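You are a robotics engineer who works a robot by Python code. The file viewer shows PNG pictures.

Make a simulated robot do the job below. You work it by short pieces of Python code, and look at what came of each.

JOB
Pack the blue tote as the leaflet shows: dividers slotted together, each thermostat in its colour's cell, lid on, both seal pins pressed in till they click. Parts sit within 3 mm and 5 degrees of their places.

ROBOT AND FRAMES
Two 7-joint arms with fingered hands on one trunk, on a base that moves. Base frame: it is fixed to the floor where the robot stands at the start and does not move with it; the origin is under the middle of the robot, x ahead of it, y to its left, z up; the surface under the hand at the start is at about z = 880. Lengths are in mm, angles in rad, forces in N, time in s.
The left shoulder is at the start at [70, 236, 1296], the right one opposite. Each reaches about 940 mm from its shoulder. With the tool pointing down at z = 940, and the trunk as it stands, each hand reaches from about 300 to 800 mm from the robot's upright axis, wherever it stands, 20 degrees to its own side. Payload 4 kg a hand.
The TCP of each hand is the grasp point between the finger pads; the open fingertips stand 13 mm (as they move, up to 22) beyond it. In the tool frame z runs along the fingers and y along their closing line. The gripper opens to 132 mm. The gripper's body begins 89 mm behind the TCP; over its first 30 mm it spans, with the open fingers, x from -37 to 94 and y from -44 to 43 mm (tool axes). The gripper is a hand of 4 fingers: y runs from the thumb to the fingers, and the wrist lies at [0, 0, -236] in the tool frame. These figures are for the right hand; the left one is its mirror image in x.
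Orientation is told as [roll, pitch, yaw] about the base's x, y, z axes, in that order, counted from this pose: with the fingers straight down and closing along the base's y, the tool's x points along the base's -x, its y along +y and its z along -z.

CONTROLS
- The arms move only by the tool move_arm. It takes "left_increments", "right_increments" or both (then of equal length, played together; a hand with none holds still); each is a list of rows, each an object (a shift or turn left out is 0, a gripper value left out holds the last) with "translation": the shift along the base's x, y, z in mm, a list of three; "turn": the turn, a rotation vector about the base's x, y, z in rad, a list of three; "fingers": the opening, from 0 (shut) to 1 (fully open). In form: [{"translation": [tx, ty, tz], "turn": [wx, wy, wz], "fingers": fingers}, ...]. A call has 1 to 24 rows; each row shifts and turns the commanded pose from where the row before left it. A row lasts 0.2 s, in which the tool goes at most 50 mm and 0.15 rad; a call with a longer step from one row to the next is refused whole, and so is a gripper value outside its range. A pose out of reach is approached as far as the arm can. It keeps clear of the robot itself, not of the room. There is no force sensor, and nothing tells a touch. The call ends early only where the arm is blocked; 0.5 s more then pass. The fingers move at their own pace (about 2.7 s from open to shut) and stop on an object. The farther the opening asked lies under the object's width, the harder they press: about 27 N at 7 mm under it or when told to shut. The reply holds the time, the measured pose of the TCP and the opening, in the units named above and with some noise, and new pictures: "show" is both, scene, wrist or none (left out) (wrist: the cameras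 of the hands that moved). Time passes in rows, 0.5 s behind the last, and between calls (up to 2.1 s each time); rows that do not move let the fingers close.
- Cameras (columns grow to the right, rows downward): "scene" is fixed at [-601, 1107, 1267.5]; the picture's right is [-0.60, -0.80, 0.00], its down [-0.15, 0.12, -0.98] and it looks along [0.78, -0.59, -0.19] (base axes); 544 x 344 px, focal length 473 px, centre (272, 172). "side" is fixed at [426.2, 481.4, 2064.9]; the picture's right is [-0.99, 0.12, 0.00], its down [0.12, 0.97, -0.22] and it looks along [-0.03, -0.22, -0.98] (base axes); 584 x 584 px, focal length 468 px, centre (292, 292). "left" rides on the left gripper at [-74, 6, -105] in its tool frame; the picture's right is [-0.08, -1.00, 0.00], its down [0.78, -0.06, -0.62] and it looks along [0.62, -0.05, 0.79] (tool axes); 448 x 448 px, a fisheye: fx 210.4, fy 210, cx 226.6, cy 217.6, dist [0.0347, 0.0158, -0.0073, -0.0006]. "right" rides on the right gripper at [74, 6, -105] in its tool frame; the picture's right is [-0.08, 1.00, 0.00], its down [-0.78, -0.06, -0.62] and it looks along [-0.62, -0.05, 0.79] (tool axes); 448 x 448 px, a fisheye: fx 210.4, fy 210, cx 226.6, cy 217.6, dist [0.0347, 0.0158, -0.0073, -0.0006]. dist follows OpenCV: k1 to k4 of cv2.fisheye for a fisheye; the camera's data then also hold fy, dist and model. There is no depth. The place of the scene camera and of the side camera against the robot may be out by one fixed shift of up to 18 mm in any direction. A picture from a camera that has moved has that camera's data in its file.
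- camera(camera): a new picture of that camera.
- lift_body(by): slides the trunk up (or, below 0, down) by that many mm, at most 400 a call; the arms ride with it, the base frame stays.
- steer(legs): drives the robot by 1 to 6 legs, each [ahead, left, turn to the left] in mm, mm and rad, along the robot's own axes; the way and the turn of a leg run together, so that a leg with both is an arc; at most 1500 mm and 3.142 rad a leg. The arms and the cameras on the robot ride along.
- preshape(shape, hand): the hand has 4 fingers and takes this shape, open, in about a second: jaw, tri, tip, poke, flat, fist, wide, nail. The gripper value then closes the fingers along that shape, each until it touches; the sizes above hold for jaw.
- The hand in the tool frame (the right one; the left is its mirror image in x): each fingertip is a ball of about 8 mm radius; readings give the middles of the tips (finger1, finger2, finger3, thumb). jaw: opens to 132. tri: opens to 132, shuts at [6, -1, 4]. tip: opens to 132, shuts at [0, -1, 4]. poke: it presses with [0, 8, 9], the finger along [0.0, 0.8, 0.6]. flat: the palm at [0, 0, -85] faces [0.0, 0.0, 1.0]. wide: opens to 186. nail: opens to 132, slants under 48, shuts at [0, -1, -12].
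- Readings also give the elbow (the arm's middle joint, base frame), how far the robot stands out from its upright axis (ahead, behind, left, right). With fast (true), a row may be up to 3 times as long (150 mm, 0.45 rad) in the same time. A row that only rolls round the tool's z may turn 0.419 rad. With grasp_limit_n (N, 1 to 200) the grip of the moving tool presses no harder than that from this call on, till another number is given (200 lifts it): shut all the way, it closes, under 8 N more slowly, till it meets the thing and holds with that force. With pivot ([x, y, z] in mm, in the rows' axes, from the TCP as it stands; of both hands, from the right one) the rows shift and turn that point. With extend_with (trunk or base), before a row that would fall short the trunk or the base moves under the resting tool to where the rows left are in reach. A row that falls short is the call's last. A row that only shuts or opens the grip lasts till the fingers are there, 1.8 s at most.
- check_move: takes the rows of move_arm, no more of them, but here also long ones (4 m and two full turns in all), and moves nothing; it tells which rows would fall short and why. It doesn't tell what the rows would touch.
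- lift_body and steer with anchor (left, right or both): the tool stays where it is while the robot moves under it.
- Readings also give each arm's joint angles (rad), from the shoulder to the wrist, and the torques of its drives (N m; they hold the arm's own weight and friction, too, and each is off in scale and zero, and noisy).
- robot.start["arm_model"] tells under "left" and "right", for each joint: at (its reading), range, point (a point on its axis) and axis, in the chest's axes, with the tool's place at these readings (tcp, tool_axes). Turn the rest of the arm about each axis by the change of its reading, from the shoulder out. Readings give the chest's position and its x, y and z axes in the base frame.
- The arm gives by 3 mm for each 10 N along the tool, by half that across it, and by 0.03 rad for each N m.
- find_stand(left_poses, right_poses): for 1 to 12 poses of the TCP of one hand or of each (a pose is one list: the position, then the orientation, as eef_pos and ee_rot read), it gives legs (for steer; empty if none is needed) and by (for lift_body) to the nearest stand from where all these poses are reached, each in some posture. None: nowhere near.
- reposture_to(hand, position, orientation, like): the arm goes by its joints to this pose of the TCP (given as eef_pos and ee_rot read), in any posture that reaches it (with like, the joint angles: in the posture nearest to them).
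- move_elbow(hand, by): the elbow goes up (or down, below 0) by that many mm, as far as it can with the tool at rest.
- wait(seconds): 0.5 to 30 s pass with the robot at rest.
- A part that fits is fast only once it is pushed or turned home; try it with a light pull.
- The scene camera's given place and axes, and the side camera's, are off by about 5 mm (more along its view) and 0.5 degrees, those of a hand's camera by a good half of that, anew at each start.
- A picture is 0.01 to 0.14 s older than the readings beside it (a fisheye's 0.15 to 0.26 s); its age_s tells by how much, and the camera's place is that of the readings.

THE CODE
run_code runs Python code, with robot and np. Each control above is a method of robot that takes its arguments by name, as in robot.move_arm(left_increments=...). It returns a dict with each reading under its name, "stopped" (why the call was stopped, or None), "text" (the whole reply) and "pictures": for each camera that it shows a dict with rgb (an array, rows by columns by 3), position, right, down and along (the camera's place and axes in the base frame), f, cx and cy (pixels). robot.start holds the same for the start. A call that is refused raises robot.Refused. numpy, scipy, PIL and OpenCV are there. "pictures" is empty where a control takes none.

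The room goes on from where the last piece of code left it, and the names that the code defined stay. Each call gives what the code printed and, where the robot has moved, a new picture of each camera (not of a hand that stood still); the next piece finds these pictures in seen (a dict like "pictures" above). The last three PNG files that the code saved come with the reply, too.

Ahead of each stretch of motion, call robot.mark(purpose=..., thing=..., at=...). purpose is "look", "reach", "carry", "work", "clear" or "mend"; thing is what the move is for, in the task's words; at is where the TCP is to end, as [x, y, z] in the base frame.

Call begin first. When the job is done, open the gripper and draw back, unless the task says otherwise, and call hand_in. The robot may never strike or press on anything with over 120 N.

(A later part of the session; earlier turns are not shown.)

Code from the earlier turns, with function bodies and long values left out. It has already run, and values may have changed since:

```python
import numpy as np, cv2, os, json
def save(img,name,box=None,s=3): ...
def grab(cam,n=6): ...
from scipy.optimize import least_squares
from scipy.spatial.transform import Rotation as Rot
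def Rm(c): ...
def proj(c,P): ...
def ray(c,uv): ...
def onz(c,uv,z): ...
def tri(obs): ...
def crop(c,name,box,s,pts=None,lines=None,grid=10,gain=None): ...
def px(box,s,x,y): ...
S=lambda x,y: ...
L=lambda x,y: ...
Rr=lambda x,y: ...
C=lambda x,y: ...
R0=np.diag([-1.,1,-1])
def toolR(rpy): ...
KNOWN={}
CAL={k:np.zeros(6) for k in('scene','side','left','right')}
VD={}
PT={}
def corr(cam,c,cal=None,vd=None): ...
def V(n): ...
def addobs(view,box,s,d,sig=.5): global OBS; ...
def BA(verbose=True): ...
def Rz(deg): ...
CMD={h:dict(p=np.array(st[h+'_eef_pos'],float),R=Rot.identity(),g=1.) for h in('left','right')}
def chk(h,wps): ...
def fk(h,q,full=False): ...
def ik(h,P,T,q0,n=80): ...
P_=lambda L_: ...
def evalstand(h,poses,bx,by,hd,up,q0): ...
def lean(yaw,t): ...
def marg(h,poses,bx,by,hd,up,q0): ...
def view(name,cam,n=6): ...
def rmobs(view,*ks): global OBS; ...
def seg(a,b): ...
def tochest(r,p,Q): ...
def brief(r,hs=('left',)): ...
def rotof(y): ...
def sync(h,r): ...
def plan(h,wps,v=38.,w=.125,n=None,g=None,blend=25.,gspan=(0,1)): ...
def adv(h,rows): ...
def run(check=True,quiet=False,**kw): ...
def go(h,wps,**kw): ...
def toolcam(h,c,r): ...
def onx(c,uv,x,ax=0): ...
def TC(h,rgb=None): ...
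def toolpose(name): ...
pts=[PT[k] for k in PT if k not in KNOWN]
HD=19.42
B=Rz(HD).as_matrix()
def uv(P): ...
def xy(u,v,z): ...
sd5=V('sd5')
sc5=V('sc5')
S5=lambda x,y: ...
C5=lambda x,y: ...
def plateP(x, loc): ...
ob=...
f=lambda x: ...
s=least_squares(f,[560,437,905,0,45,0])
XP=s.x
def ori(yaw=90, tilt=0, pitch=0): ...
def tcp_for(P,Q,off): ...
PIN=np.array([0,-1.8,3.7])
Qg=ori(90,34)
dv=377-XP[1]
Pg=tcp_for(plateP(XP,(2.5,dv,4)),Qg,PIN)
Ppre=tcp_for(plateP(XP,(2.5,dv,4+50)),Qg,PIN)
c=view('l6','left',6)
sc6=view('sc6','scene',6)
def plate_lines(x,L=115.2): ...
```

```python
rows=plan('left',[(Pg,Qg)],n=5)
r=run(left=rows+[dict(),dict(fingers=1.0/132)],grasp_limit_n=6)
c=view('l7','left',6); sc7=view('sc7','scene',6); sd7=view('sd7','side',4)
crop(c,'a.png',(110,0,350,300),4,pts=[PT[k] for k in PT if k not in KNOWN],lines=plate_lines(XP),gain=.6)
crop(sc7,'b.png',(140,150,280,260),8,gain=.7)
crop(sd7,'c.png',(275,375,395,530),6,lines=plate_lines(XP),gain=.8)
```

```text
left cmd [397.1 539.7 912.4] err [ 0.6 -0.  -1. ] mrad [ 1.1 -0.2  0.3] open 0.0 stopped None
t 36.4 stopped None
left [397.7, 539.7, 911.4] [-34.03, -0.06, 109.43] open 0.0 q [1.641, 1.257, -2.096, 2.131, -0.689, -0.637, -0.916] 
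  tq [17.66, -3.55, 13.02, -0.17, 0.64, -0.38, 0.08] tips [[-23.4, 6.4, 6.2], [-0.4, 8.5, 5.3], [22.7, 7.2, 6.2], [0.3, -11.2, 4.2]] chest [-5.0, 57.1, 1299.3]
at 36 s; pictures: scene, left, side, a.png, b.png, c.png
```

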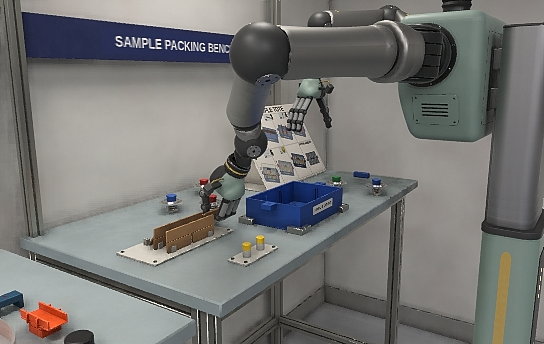

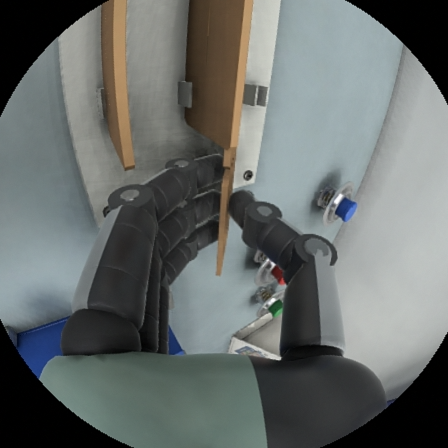

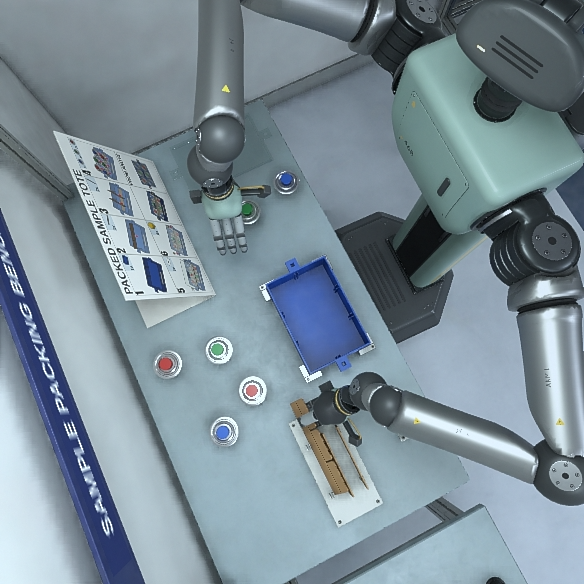

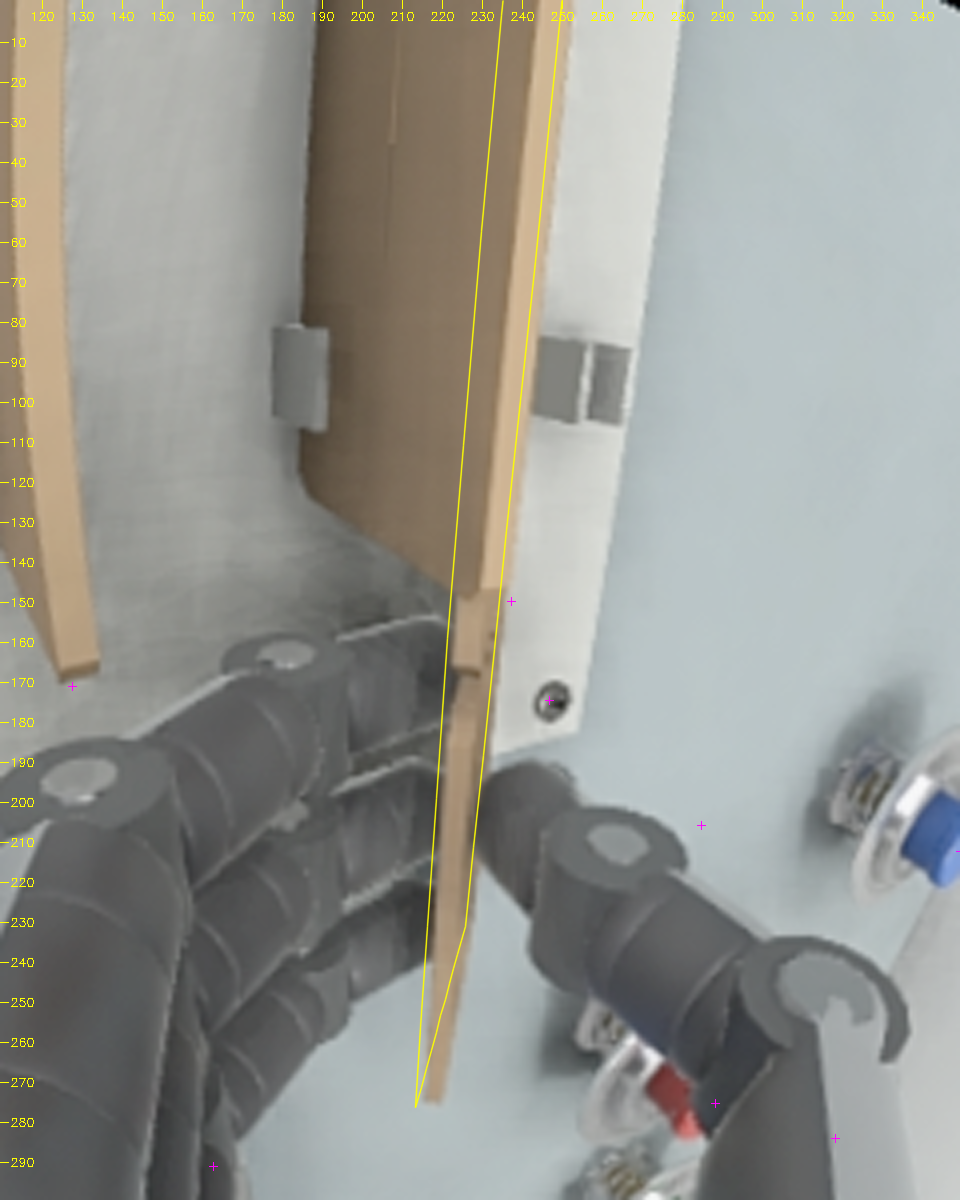

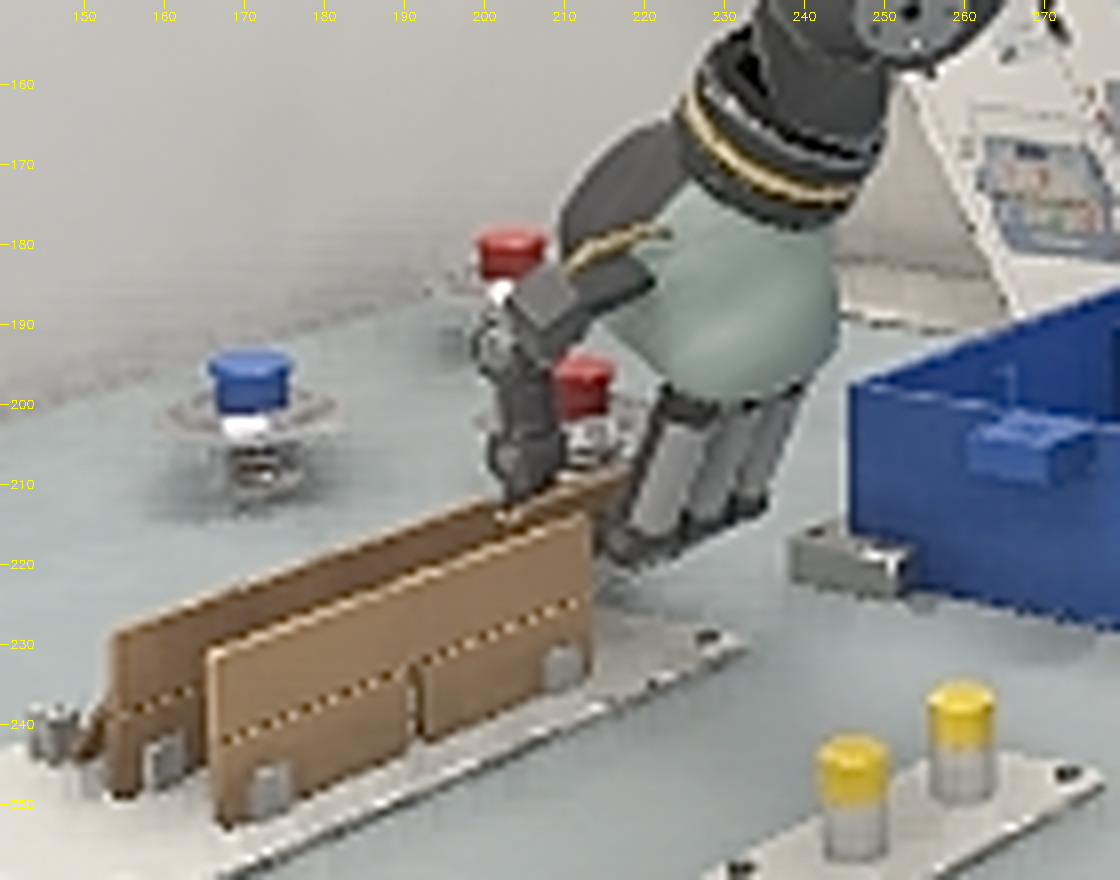

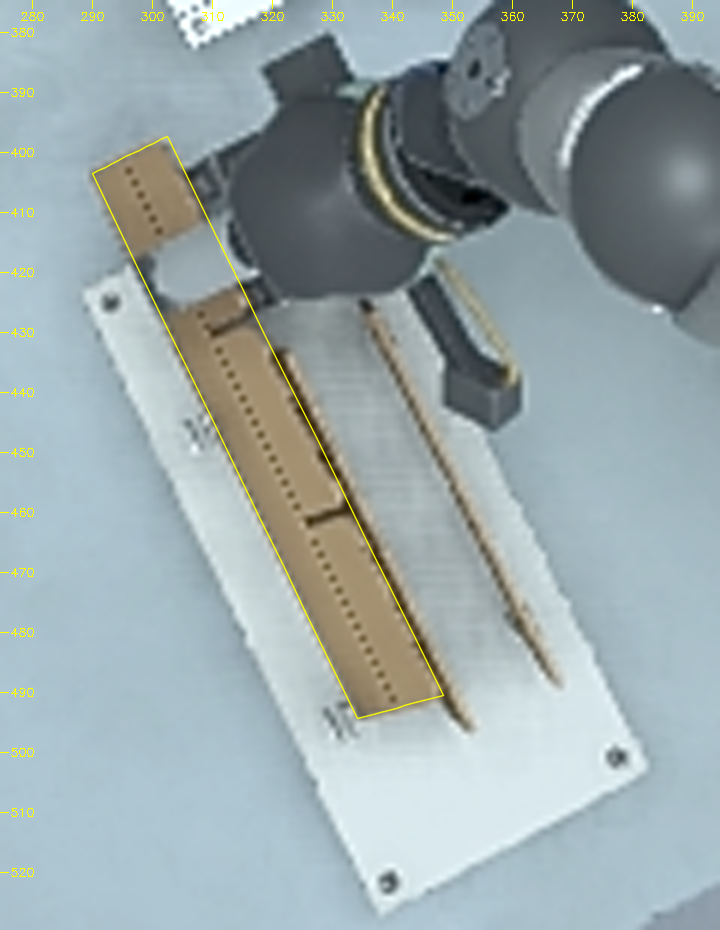

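```python
robot.mark(purpose='mend',thing='long divider',at=xy(422,101,915).tolist())
p=uv(CMD['left']['p'])
r=go('left',[(xy(p[0]+2,p[1],p[2]+22),None)],n=4)
c=view('l8','left',6); sc8=view('sc8','scene',6); sd8=view('sd8','side',4)
crop(c,'a.png',(110,0,350,300),4,gain=.6)
crop(sc8,'b.png',(130,150,280,260),8,gain=.7)
crop(sd8,'c.png',(275,375,395,530),6,lines=plate_lines(XP),gain=.8)
```

```text
left cmd [399.  540.4 934.4] err [ 0.  -0.2 -0.8] mrad [ 1.1 -0.2  0.3] open 0.0 stopped None
t 38.4 stopped None
left [399.0, 540.2, 933.6] [-34.03, -0.06, 109.43] open 0.0 q [1.682, 1.274, -2.061, 2.155, -0.775, -0.609, -0.876] 
  tq [17.79, -3.28, 13.36, 0.02, 0.56, -0.43, 0.12] tips [[-23.4, 6.4, 6.2], [-0.4, 8.5, 5.3], [22.7, 7.2, 6.2], [-0.1, -9.0, 4.7]] chest [-5.0, 57.3, 1299.3]
at 38 s; pictures: scene, left, side, a.png, b.png, c.png
```

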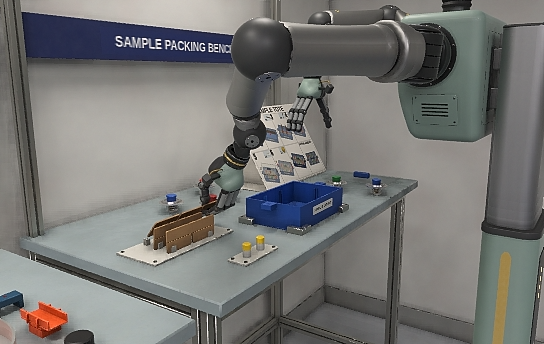

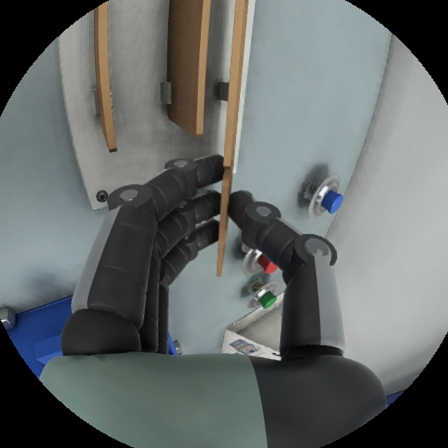

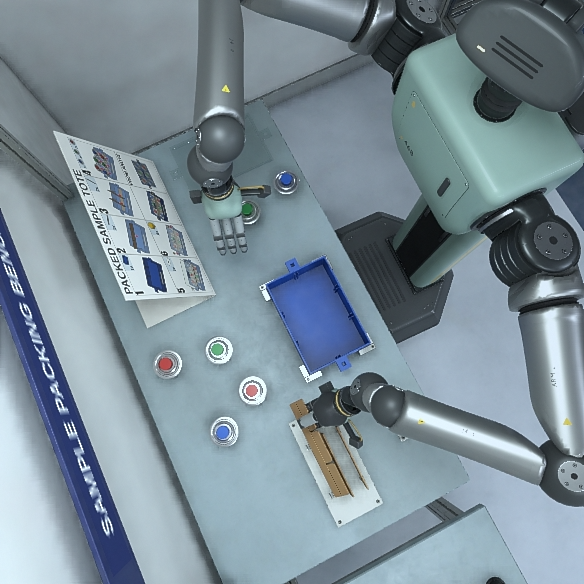

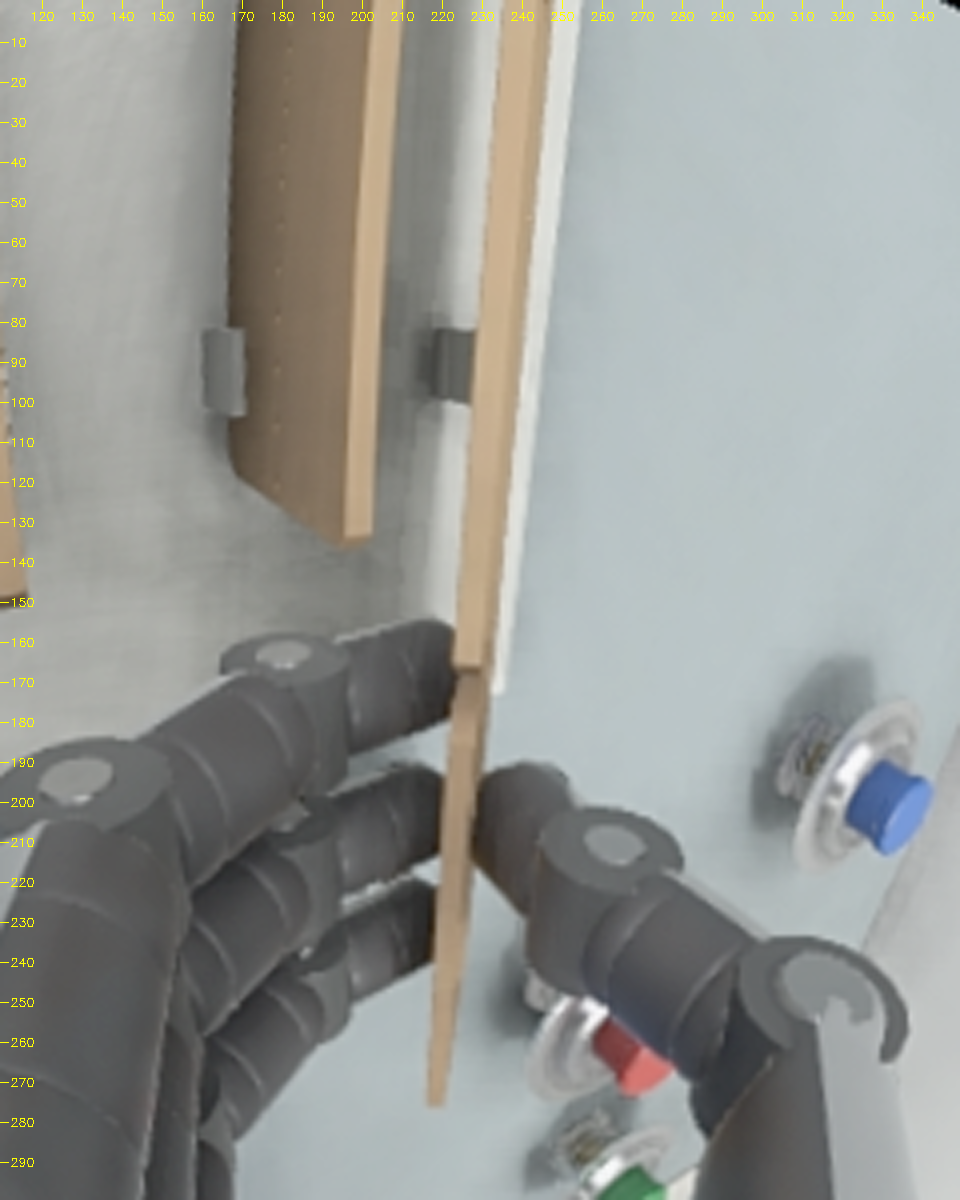

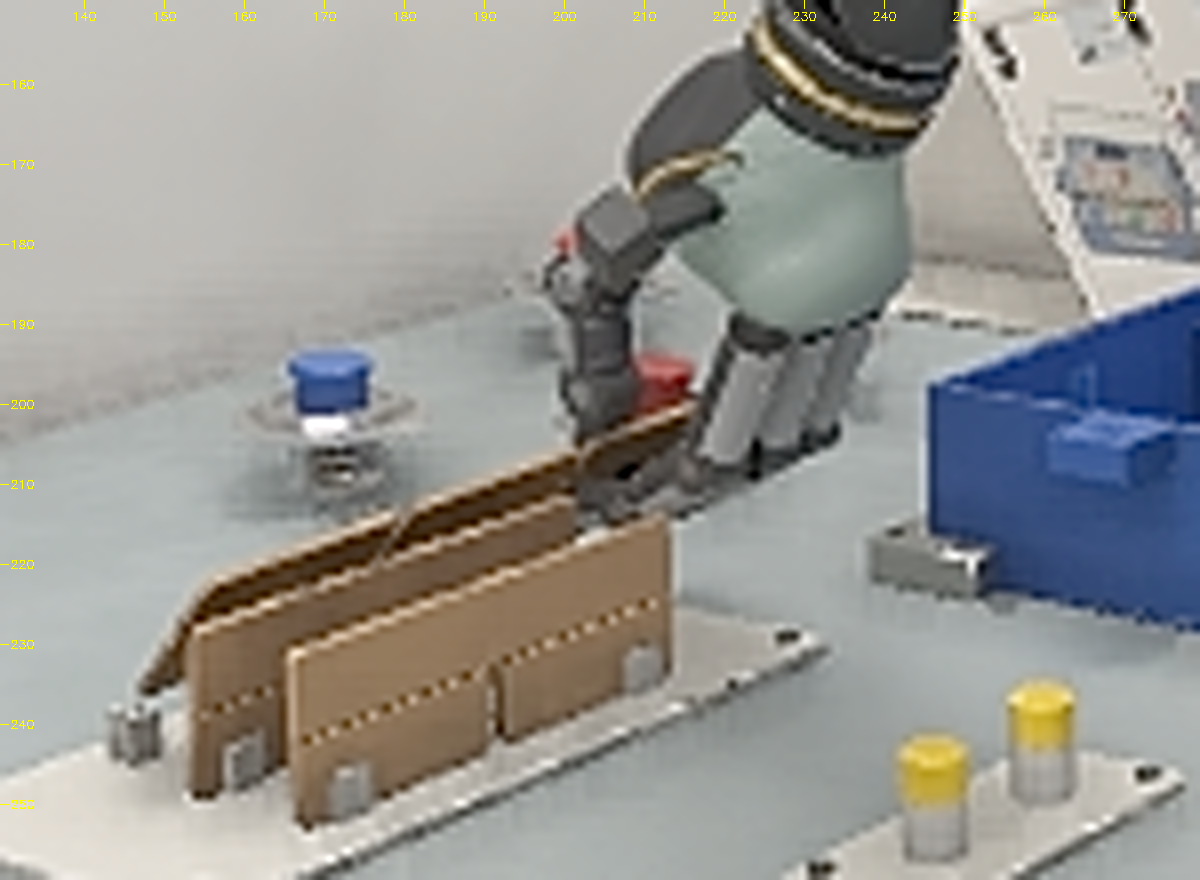

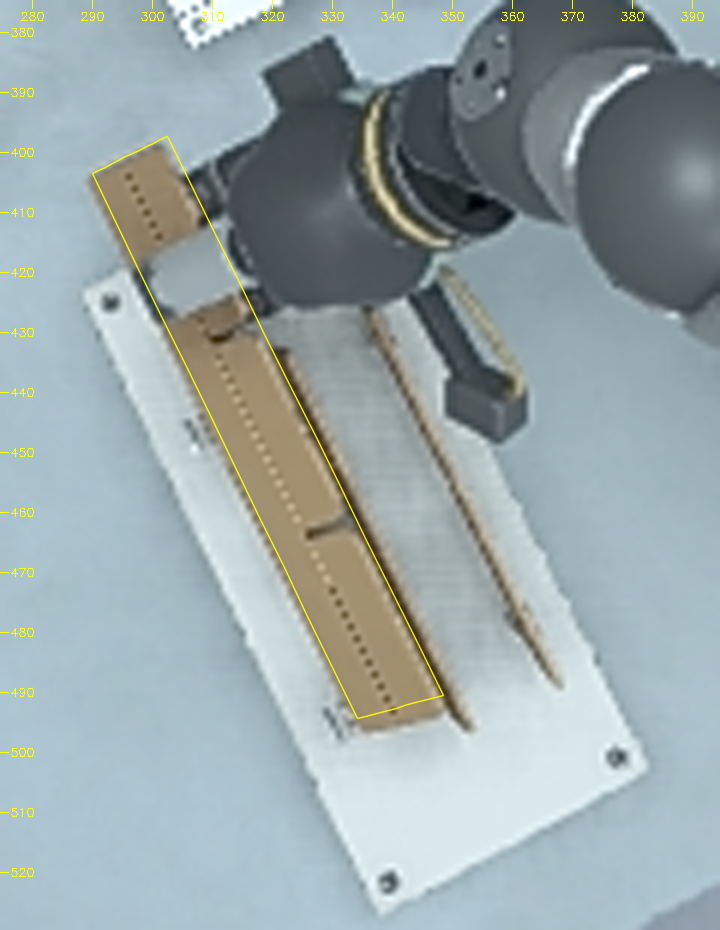

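```python
robot.mark(purpose='carry',thing='long divider',at=xy(422,101,915).tolist())
r=go('left',[(xy(556,377,997),ori(90,15)),(xy(420.5,101.2,997),ori(90,-4)),(xy(420.5,101.2,991),ori(90,-4))],v=26,w=.09,blend=22)
c=view('l9','left',6); sc9=view('sc9','scene',8); sd9=view('sd9','side',6)
crop(c,'a.png',(100,0,370,300),4,pts=[PT[k] for k in PT if k not in KNOWN],gain=.6)
crop(sc9,'b.png',(235,140,360,240),10,gain=.7)
crop(sd9,'c.png',(250,245,390,390),7,gain=.8)
```

```text
left cmd [362.9 235.3 991. ] err [ 0.5  0.1 -0.3] mrad [-2.9 -0.8  1.3] open 0.0 stopped None
t 42.8 stopped None
left [363.4, 235.4, 990.7] [4.01, 0.17, 109.49] open 0.0 q [1.878, 0.375, -1.902, 2.072, -1.234, 0.215, 0.141] 
  tq [26.29, -1.78, 12.51, -1.65, -0.18, 0.01, 0.09] tips [[-23.4, 6.4, 6.2], [-0.4, 8.5, 5.3], [22.7, 7.2, 6.2], [-0.1, -9.0, 4.7]] chest [-3.9, 54.8, 1299.7]
at 43 s; pictures: scene, left, side, a.png, b.png, c.png
```

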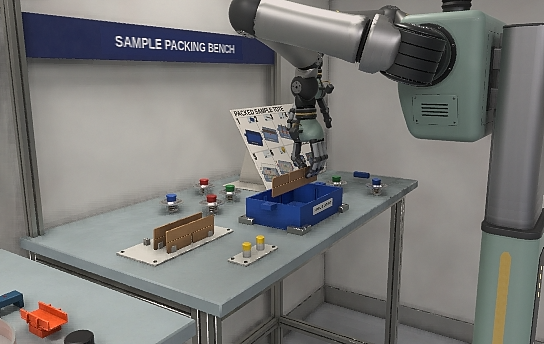

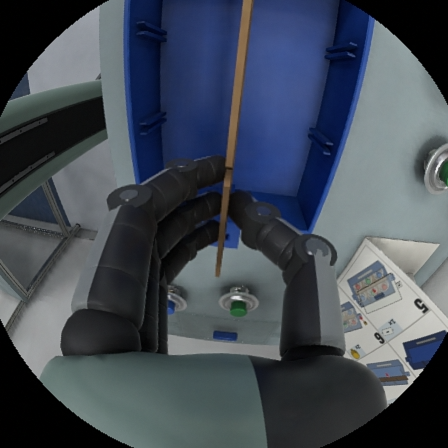

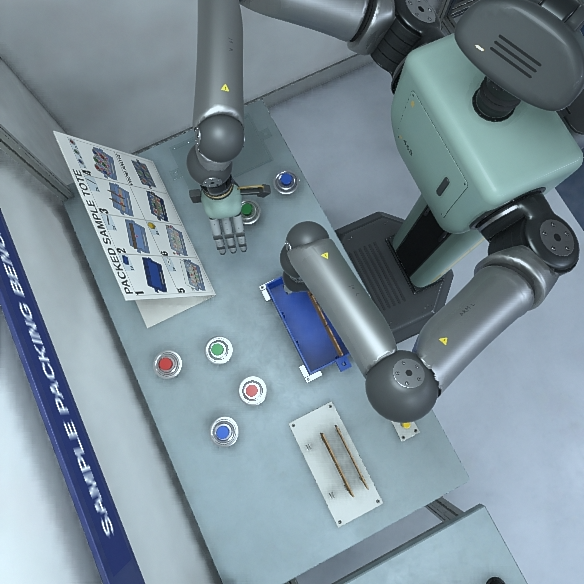

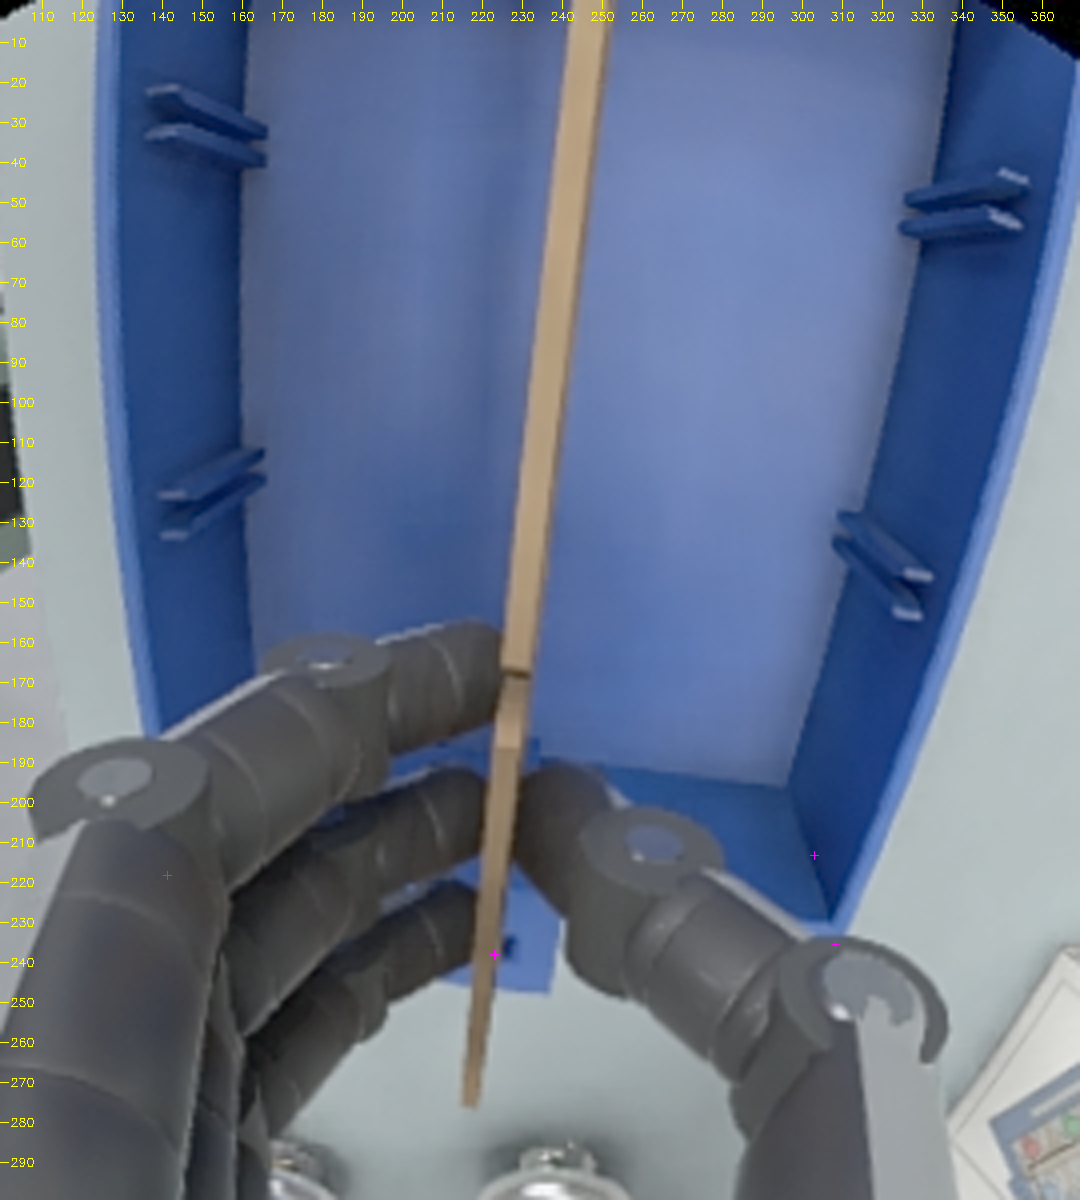

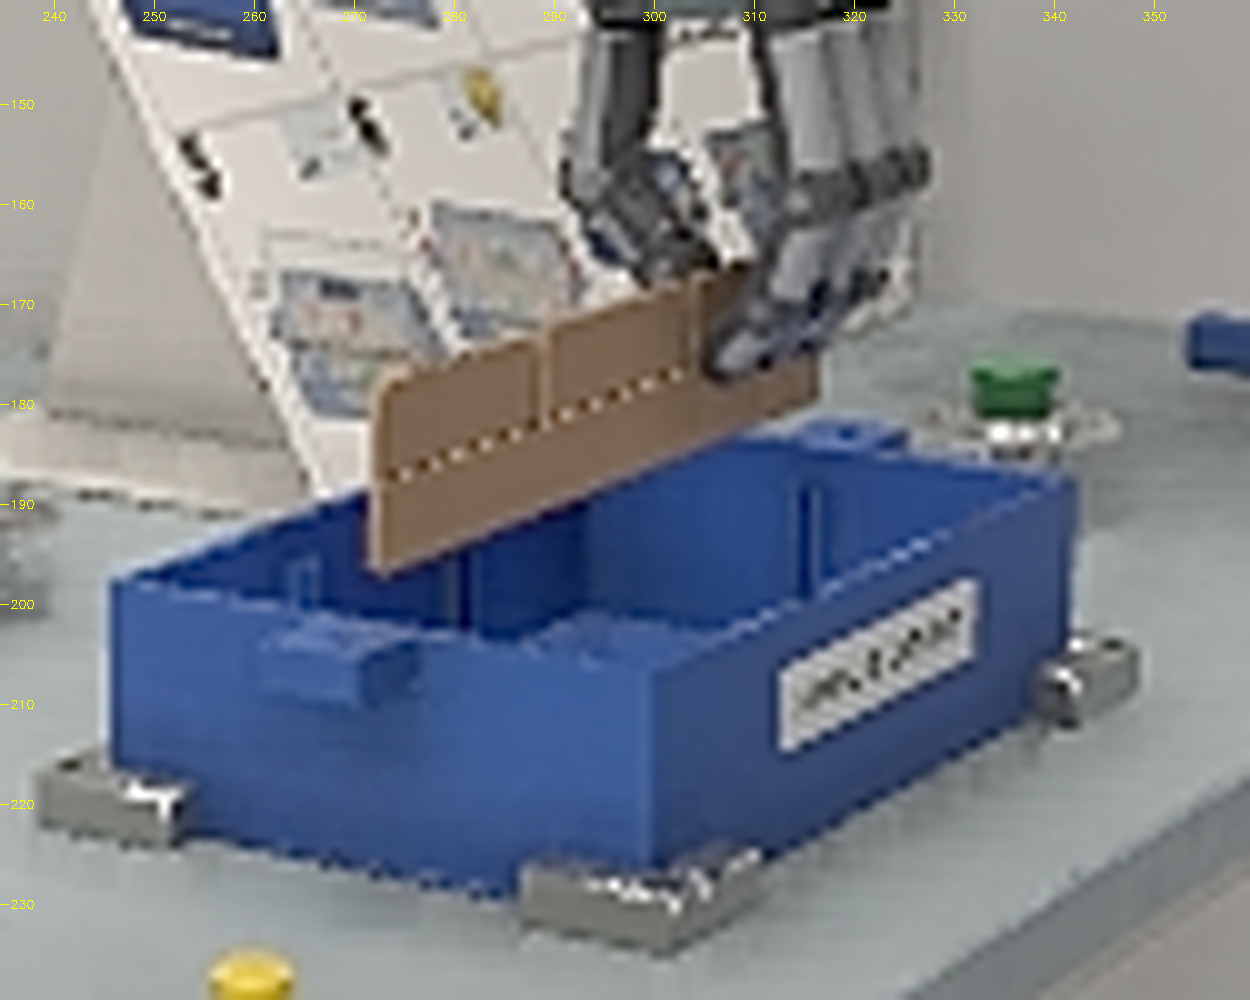

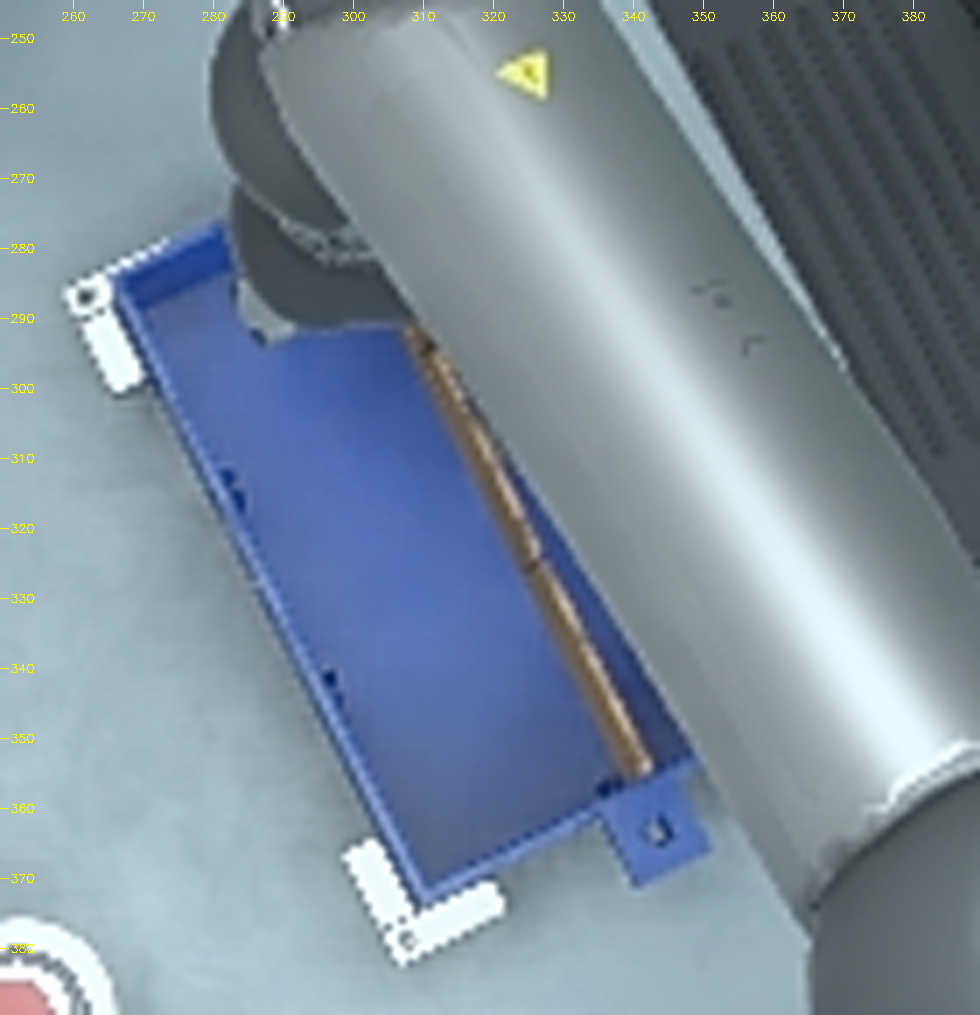

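```python
addobs('l5',(90,0),4,dict(gNLa=(178,447),gNLb=(183,488),gFLa=(920,510),gFLb=(910,549),gFRa=(826,825),gFRb=(819,852),bNLa=(267,417),bNLb=(267,440),bFLa=(838,466),bFLb=(832,488),bFRa=(778,732),bFRb=(771,751)))
addobs('l9',(100,0),4,dict(gNLa=(162,91),gNLb=(160,131),gFLa=(1014,176),gFLb=(1005,220),gFRa=(918,575),gFRb=(907,614),bNLa=(267,131),bNLb=(266,160),bFLa=(906,200),bFLb=(900,228),bFRa=(839,517),bFRb=(833,542),holeR=(503,946,.8)))
c=V('l9')
crop(c,'a.png',(150,225,290,350),8,pts=[PT[k] for k in PT if k not in KNOWN],gain=.6)
crop(c,'b.png',(205,0,275,200),6,gain=.8)
crop(V('l5'),'c.png',(190,225,250,330),9,gain=.5)
```

```text
at 43 s; pictures: a.png, b.png, c.png
```

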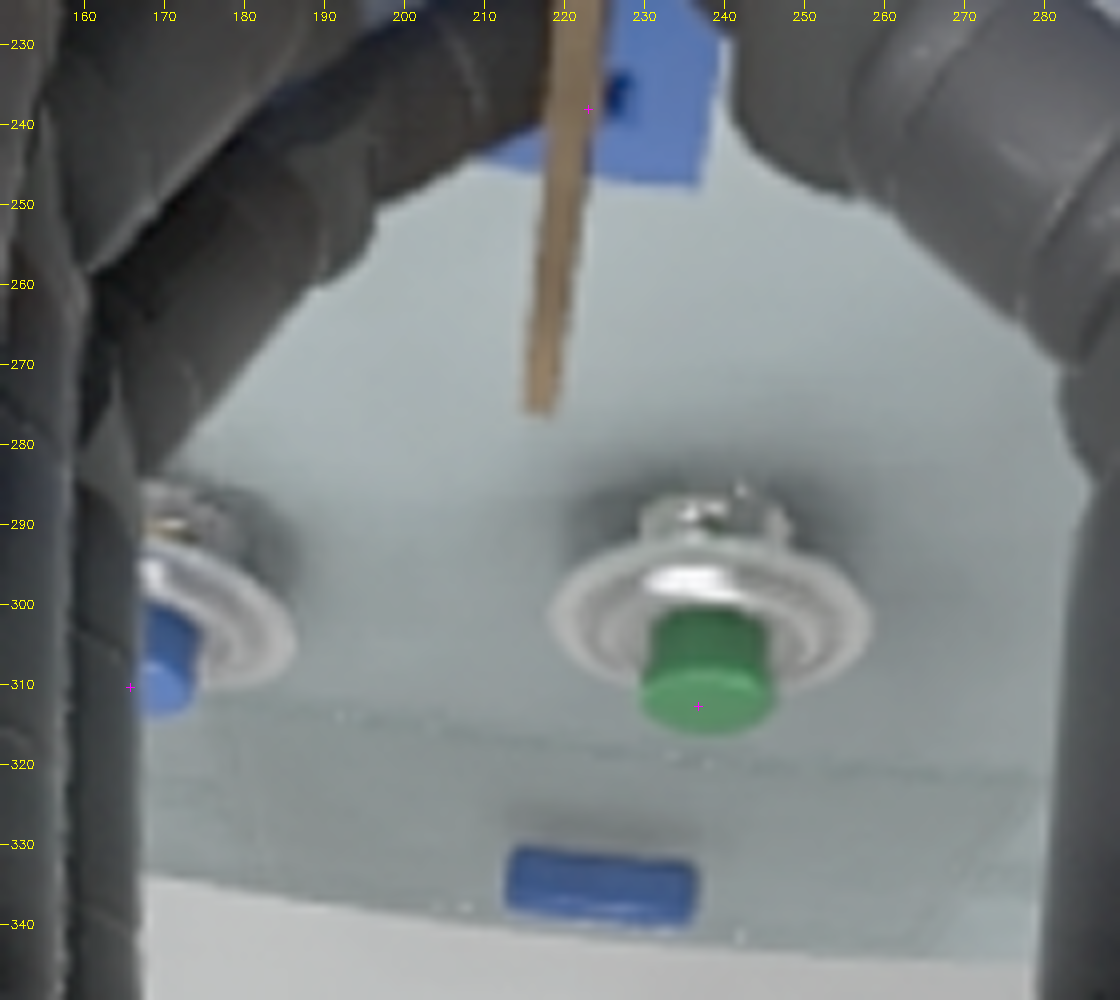

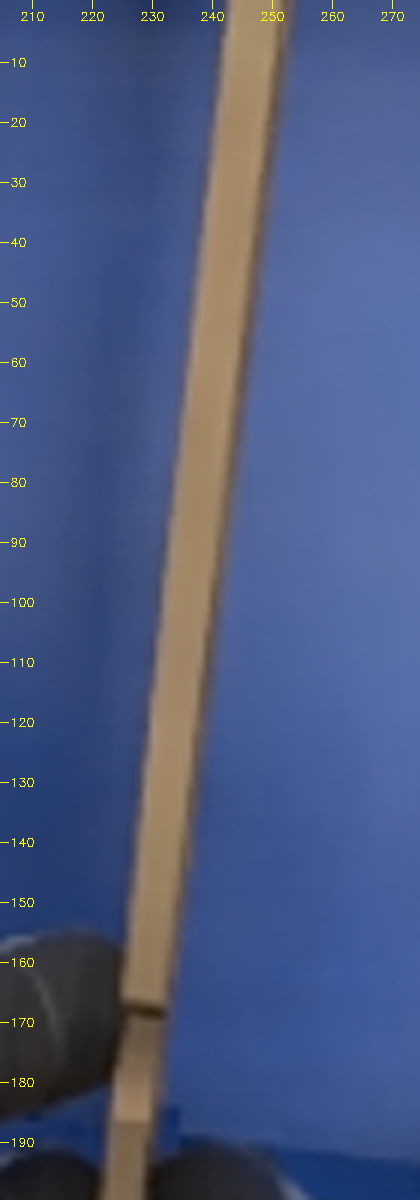

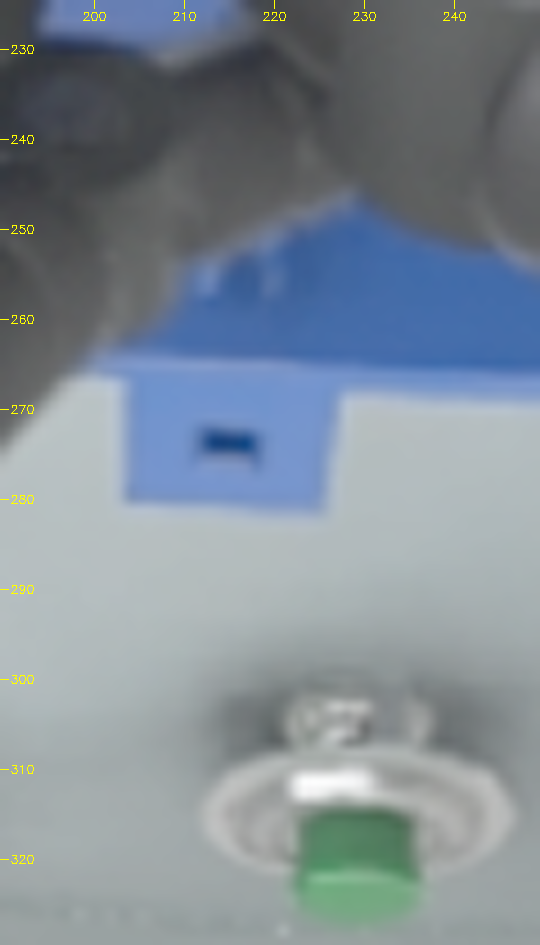

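```python
addobs('l9',(150,225),8,dict(greenR=(708,701),holeR=(598,98,1.)))
addobs('l5',(190,225),9,dict(greenR=(359,895),holeR=(227,449)))
BA(False); print(CAL['left'],VD['l5'],VD['l9'])
for k in PT:
    if k[0] in 'gb' and k[1] in 'NF' or k.startswith(('tote','hole')): print(k,uv(PT[k]),end='; ')
print()
c=V('l9'); print('tool',uv(toolpose('l9')[0]),uv(CMD['left']['p']),(Rot.from_matrix(toolpose('l9')[1]@R0)*CMD['left']['R'].inv()).as_rotvec()*1e3)
def edges(c,rowsy,x0,x1):
    im=c['rgb'].astype(float); out=[]
    for y in rowsy:
        s_=(im[y-1:y+2,x0:x1,0]-im[y-1:y+2,x0:x1,2]).mean(0); i=int(np.argmax(s_)); lo=np.median(np.r_[s_[:4],s_[-4:]]); th=(s_[i]+lo)/2
        a=i
        while a>0 and s_[a]>th: a-=1
        b=i
        while b<len(s_)-1 and s_[b]>th: b+=1
        out.append((y,x0+a+(th-s_[a])/(s_[a+1]-s_[a]),x0+b-(th-s_[b])/(s_[b-1]-s_[b])))
    return np.array(out)
E=edges(c,range(8,150,20),212,265); print(E)
def lineres(c,a,b,uvp):
    n=np.cross(a-c['position'],b-c['position']); n/=np.linalg.norm(n); return float(ray(c,uvp)@n)*c['f']
sc9=V('sc9'); sd9=V('sd9')
C9=lambda x,y:px((235,140),10,x,y); S9=lambda x,y:px((250,245),7,x,y)
ob=[(sc9,(0,115.2,24),C9(379,373),.6),(sc9,(0,115.2,-24),C9(379,579),.6),(sc9,(-1.5,-115.2,-24),C9(821,407),.6),(sc9,(0,39.5,24),C9(541,337),.6),(sc9,(0,-39.5,24),C9(695,277),.6),(sd9,(0,115.2,24),S9(648,771),.6),(sd9,(0,39.5,24),S9(538,556),.6),(c,(0,-114.2,24),px((150,225),8,538,414),.3)]
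def f(x):
    rr=[(proj(c_,plateP(x,l))-u)/sg for c_,l,u,sg in ob]
    rr.append([lineres(c,plateP(x,(-1.5,-115,24)),plateP(x,(-1.5,115,24)),(e[1],e[0]))/.4 for e in E])
    rr.append([lineres(c,plateP(x,(1.5,-115,-24)),plateP(x,(1.5,115,-24)),(e[2]+.6,e[0]))/.8 for e in E])
    return np.concatenate(rr)
s=least_squares(f,[422,169,985,0,0,0]); XL=s.x; print(np.round(XL,2).tolist(),s.fun,np.sqrt(np.diag(np.linalg.inv(s.jac.T@s.jac))))
for l in((0,-115.2,24),(0,115.2,24),(0,-115.2,-24),(0,115.2,-24)): print(l,uv(plateP(XL,l)))
print('left guide',[uv(onz(V('l5'),px((110,0),6,*q),935)) for q in((731,125),(806,133))],'right guide',[uv(onz(V('l5'),px((190,225),9,*q),935)) for q in((208,282),(274,282))])
```

```text
[ 1.2 -0.2  3.5  0.3  0.6 -4.5] [ 0.2  0.1 -0.6  0.6 -0.1  0.2] [-0.4 -0.4  0.5 -0.8  0.4 -0.2]
toteFL [503.7 290.6 946.5]; toteFR [503.   49.5 947. ]; toteNR [341.4  47.9 946.9]; toteNL [341.  290.2 947. ]; holeL [422.3 304.6 946.8]; holeR [422.1  35.  946.8]; gNLa [348.5 213.7 936.8]; gNLb [349.5 205.7 938.9]; gFLa [494.9 214.  939. ]; gFLb [494.8 205.6 939. ]; gFRa [494.7 136.7 938.9]; gFRb [495.3 128.2 938.3]; bNLa [352.6 212.9 891.3]; bNLb [351.4 206.6 888.1]; bFLa [492.8 212.8 890.8]; bFLb [493.5 206.5 888. ]; bFRa [493.5 135.  889.2]; bFRb [493.3 128.4 889. ]; 
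tool [420.9 102.5 991.7] [420.5 101.2 991. ] [-2.5 -0.7  2.8]
[[  8.  241.5 252.1]
 [ 28.  239.3 249.6]
 [ 48.  237.1 247.3]
 [ 68.  234.9 244.8]
 [ 88.  232.7 242.5]
 [108.  230.6 240.1]
 [128.  228.3 237.6]
 [148.  226.4 235.4]]
[421.96, 169.94, 983.59, -0.56, 1.38, -0.36] [ 0.3  1.9 -0.2 -1.4  0.1 -1.3 -0.  -1.  -0.6  0.5  0.1 -0.9  0.7 -0.2
 -0.4 -0.2 -0.   0.2  0.2  0.2 -0.1 -0.1 -0.6 -0.3  0.1 -0.1  0.  -0.1
  0.1  0.  -0.   0.2] [0.1 0.7 0.6 0.1 0.2 0.3]
(0, -115.2, 24) [ 420.3   54.9 1008.3]
(0, 115.2, 24) [ 422.5  285.3 1006.9]
(0, -115.2, -24) [421.4  54.6 960.3]
(0, 115.2, -24) [423.7 285.  958.9]
left guide [array([418.1, 283.2, 935. ]), array([426.6, 283.1, 935. ])] right guide [array([418. ,  55.2, 935. ]), array([426.6,  56. , 935. ])]
at 43 s; pictures: none, as the robot has not moved
```

```python
def pR(x): return Rz(HD)*Rot.from_euler('z',x[3],degrees=True)*Rot.from_euler('x',x[5],degrees=True)*Rot.from_euler('y',-x[4],degrees=True)
def correct(h,xc,xd):
    D=pR(xd)*pR(xc).inv(); return xy(*xd[:3])+D.apply(CMD[h]['p']-xy(*xc[:3])),D*CMD[h]['R']
TU,TV=422.3,169.7
p1,Q1=correct('left',XL,[TU,TV,979,0,0,0]); p2,Q2=correct('left',XL,[TU,TV,966,0,0,0])
r=go('left',[(p1,Q1),(p2,Q2)],n=4,blend=3)
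c=view('l10','left',6); sc10=view('sc10','scene',8); sd10=view('sd10','side',6)
crop(c,'a.png',(80,0,400,345),4,pts=[PT[k] for k in PT if k not in KNOWN],gain=.6)
crop(sc10,'b.png',(235,140,360,240),10,gain=.7)
crop(sd10,'c.png',(300,305,370,385),12,gain=.8,pts=[xy(TU,285,939),xy(TU,285,990)])
```

```text
left cmd [364.1 235.4 973. ] err [ 0.4  0.1 -1.1] mrad [-2.1  1.5 -1.4] open 0.0 stopped None
t 44.0 stopped None
left [364.5, 235.5, 971.9] [5.5, -0.29, 109.89] open 0.0 q [1.84, 0.358, -1.927, 2.028, -1.225, 0.206, 0.119] 
  tq [26.46, -2.27, 12.75, -1.5, -0.23, -0.01, 0.17] tips [[-23.4, 6.4, 6.2], [-0.4, 8.5, 5.3], [22.7, 7.2, 6.2], [-0.1, -9.0, 4.7]] chest [-3.9, 54.8, 1299.7]
at 44 s; pictures: scene, left, side, a.png, b.png, c.png
```

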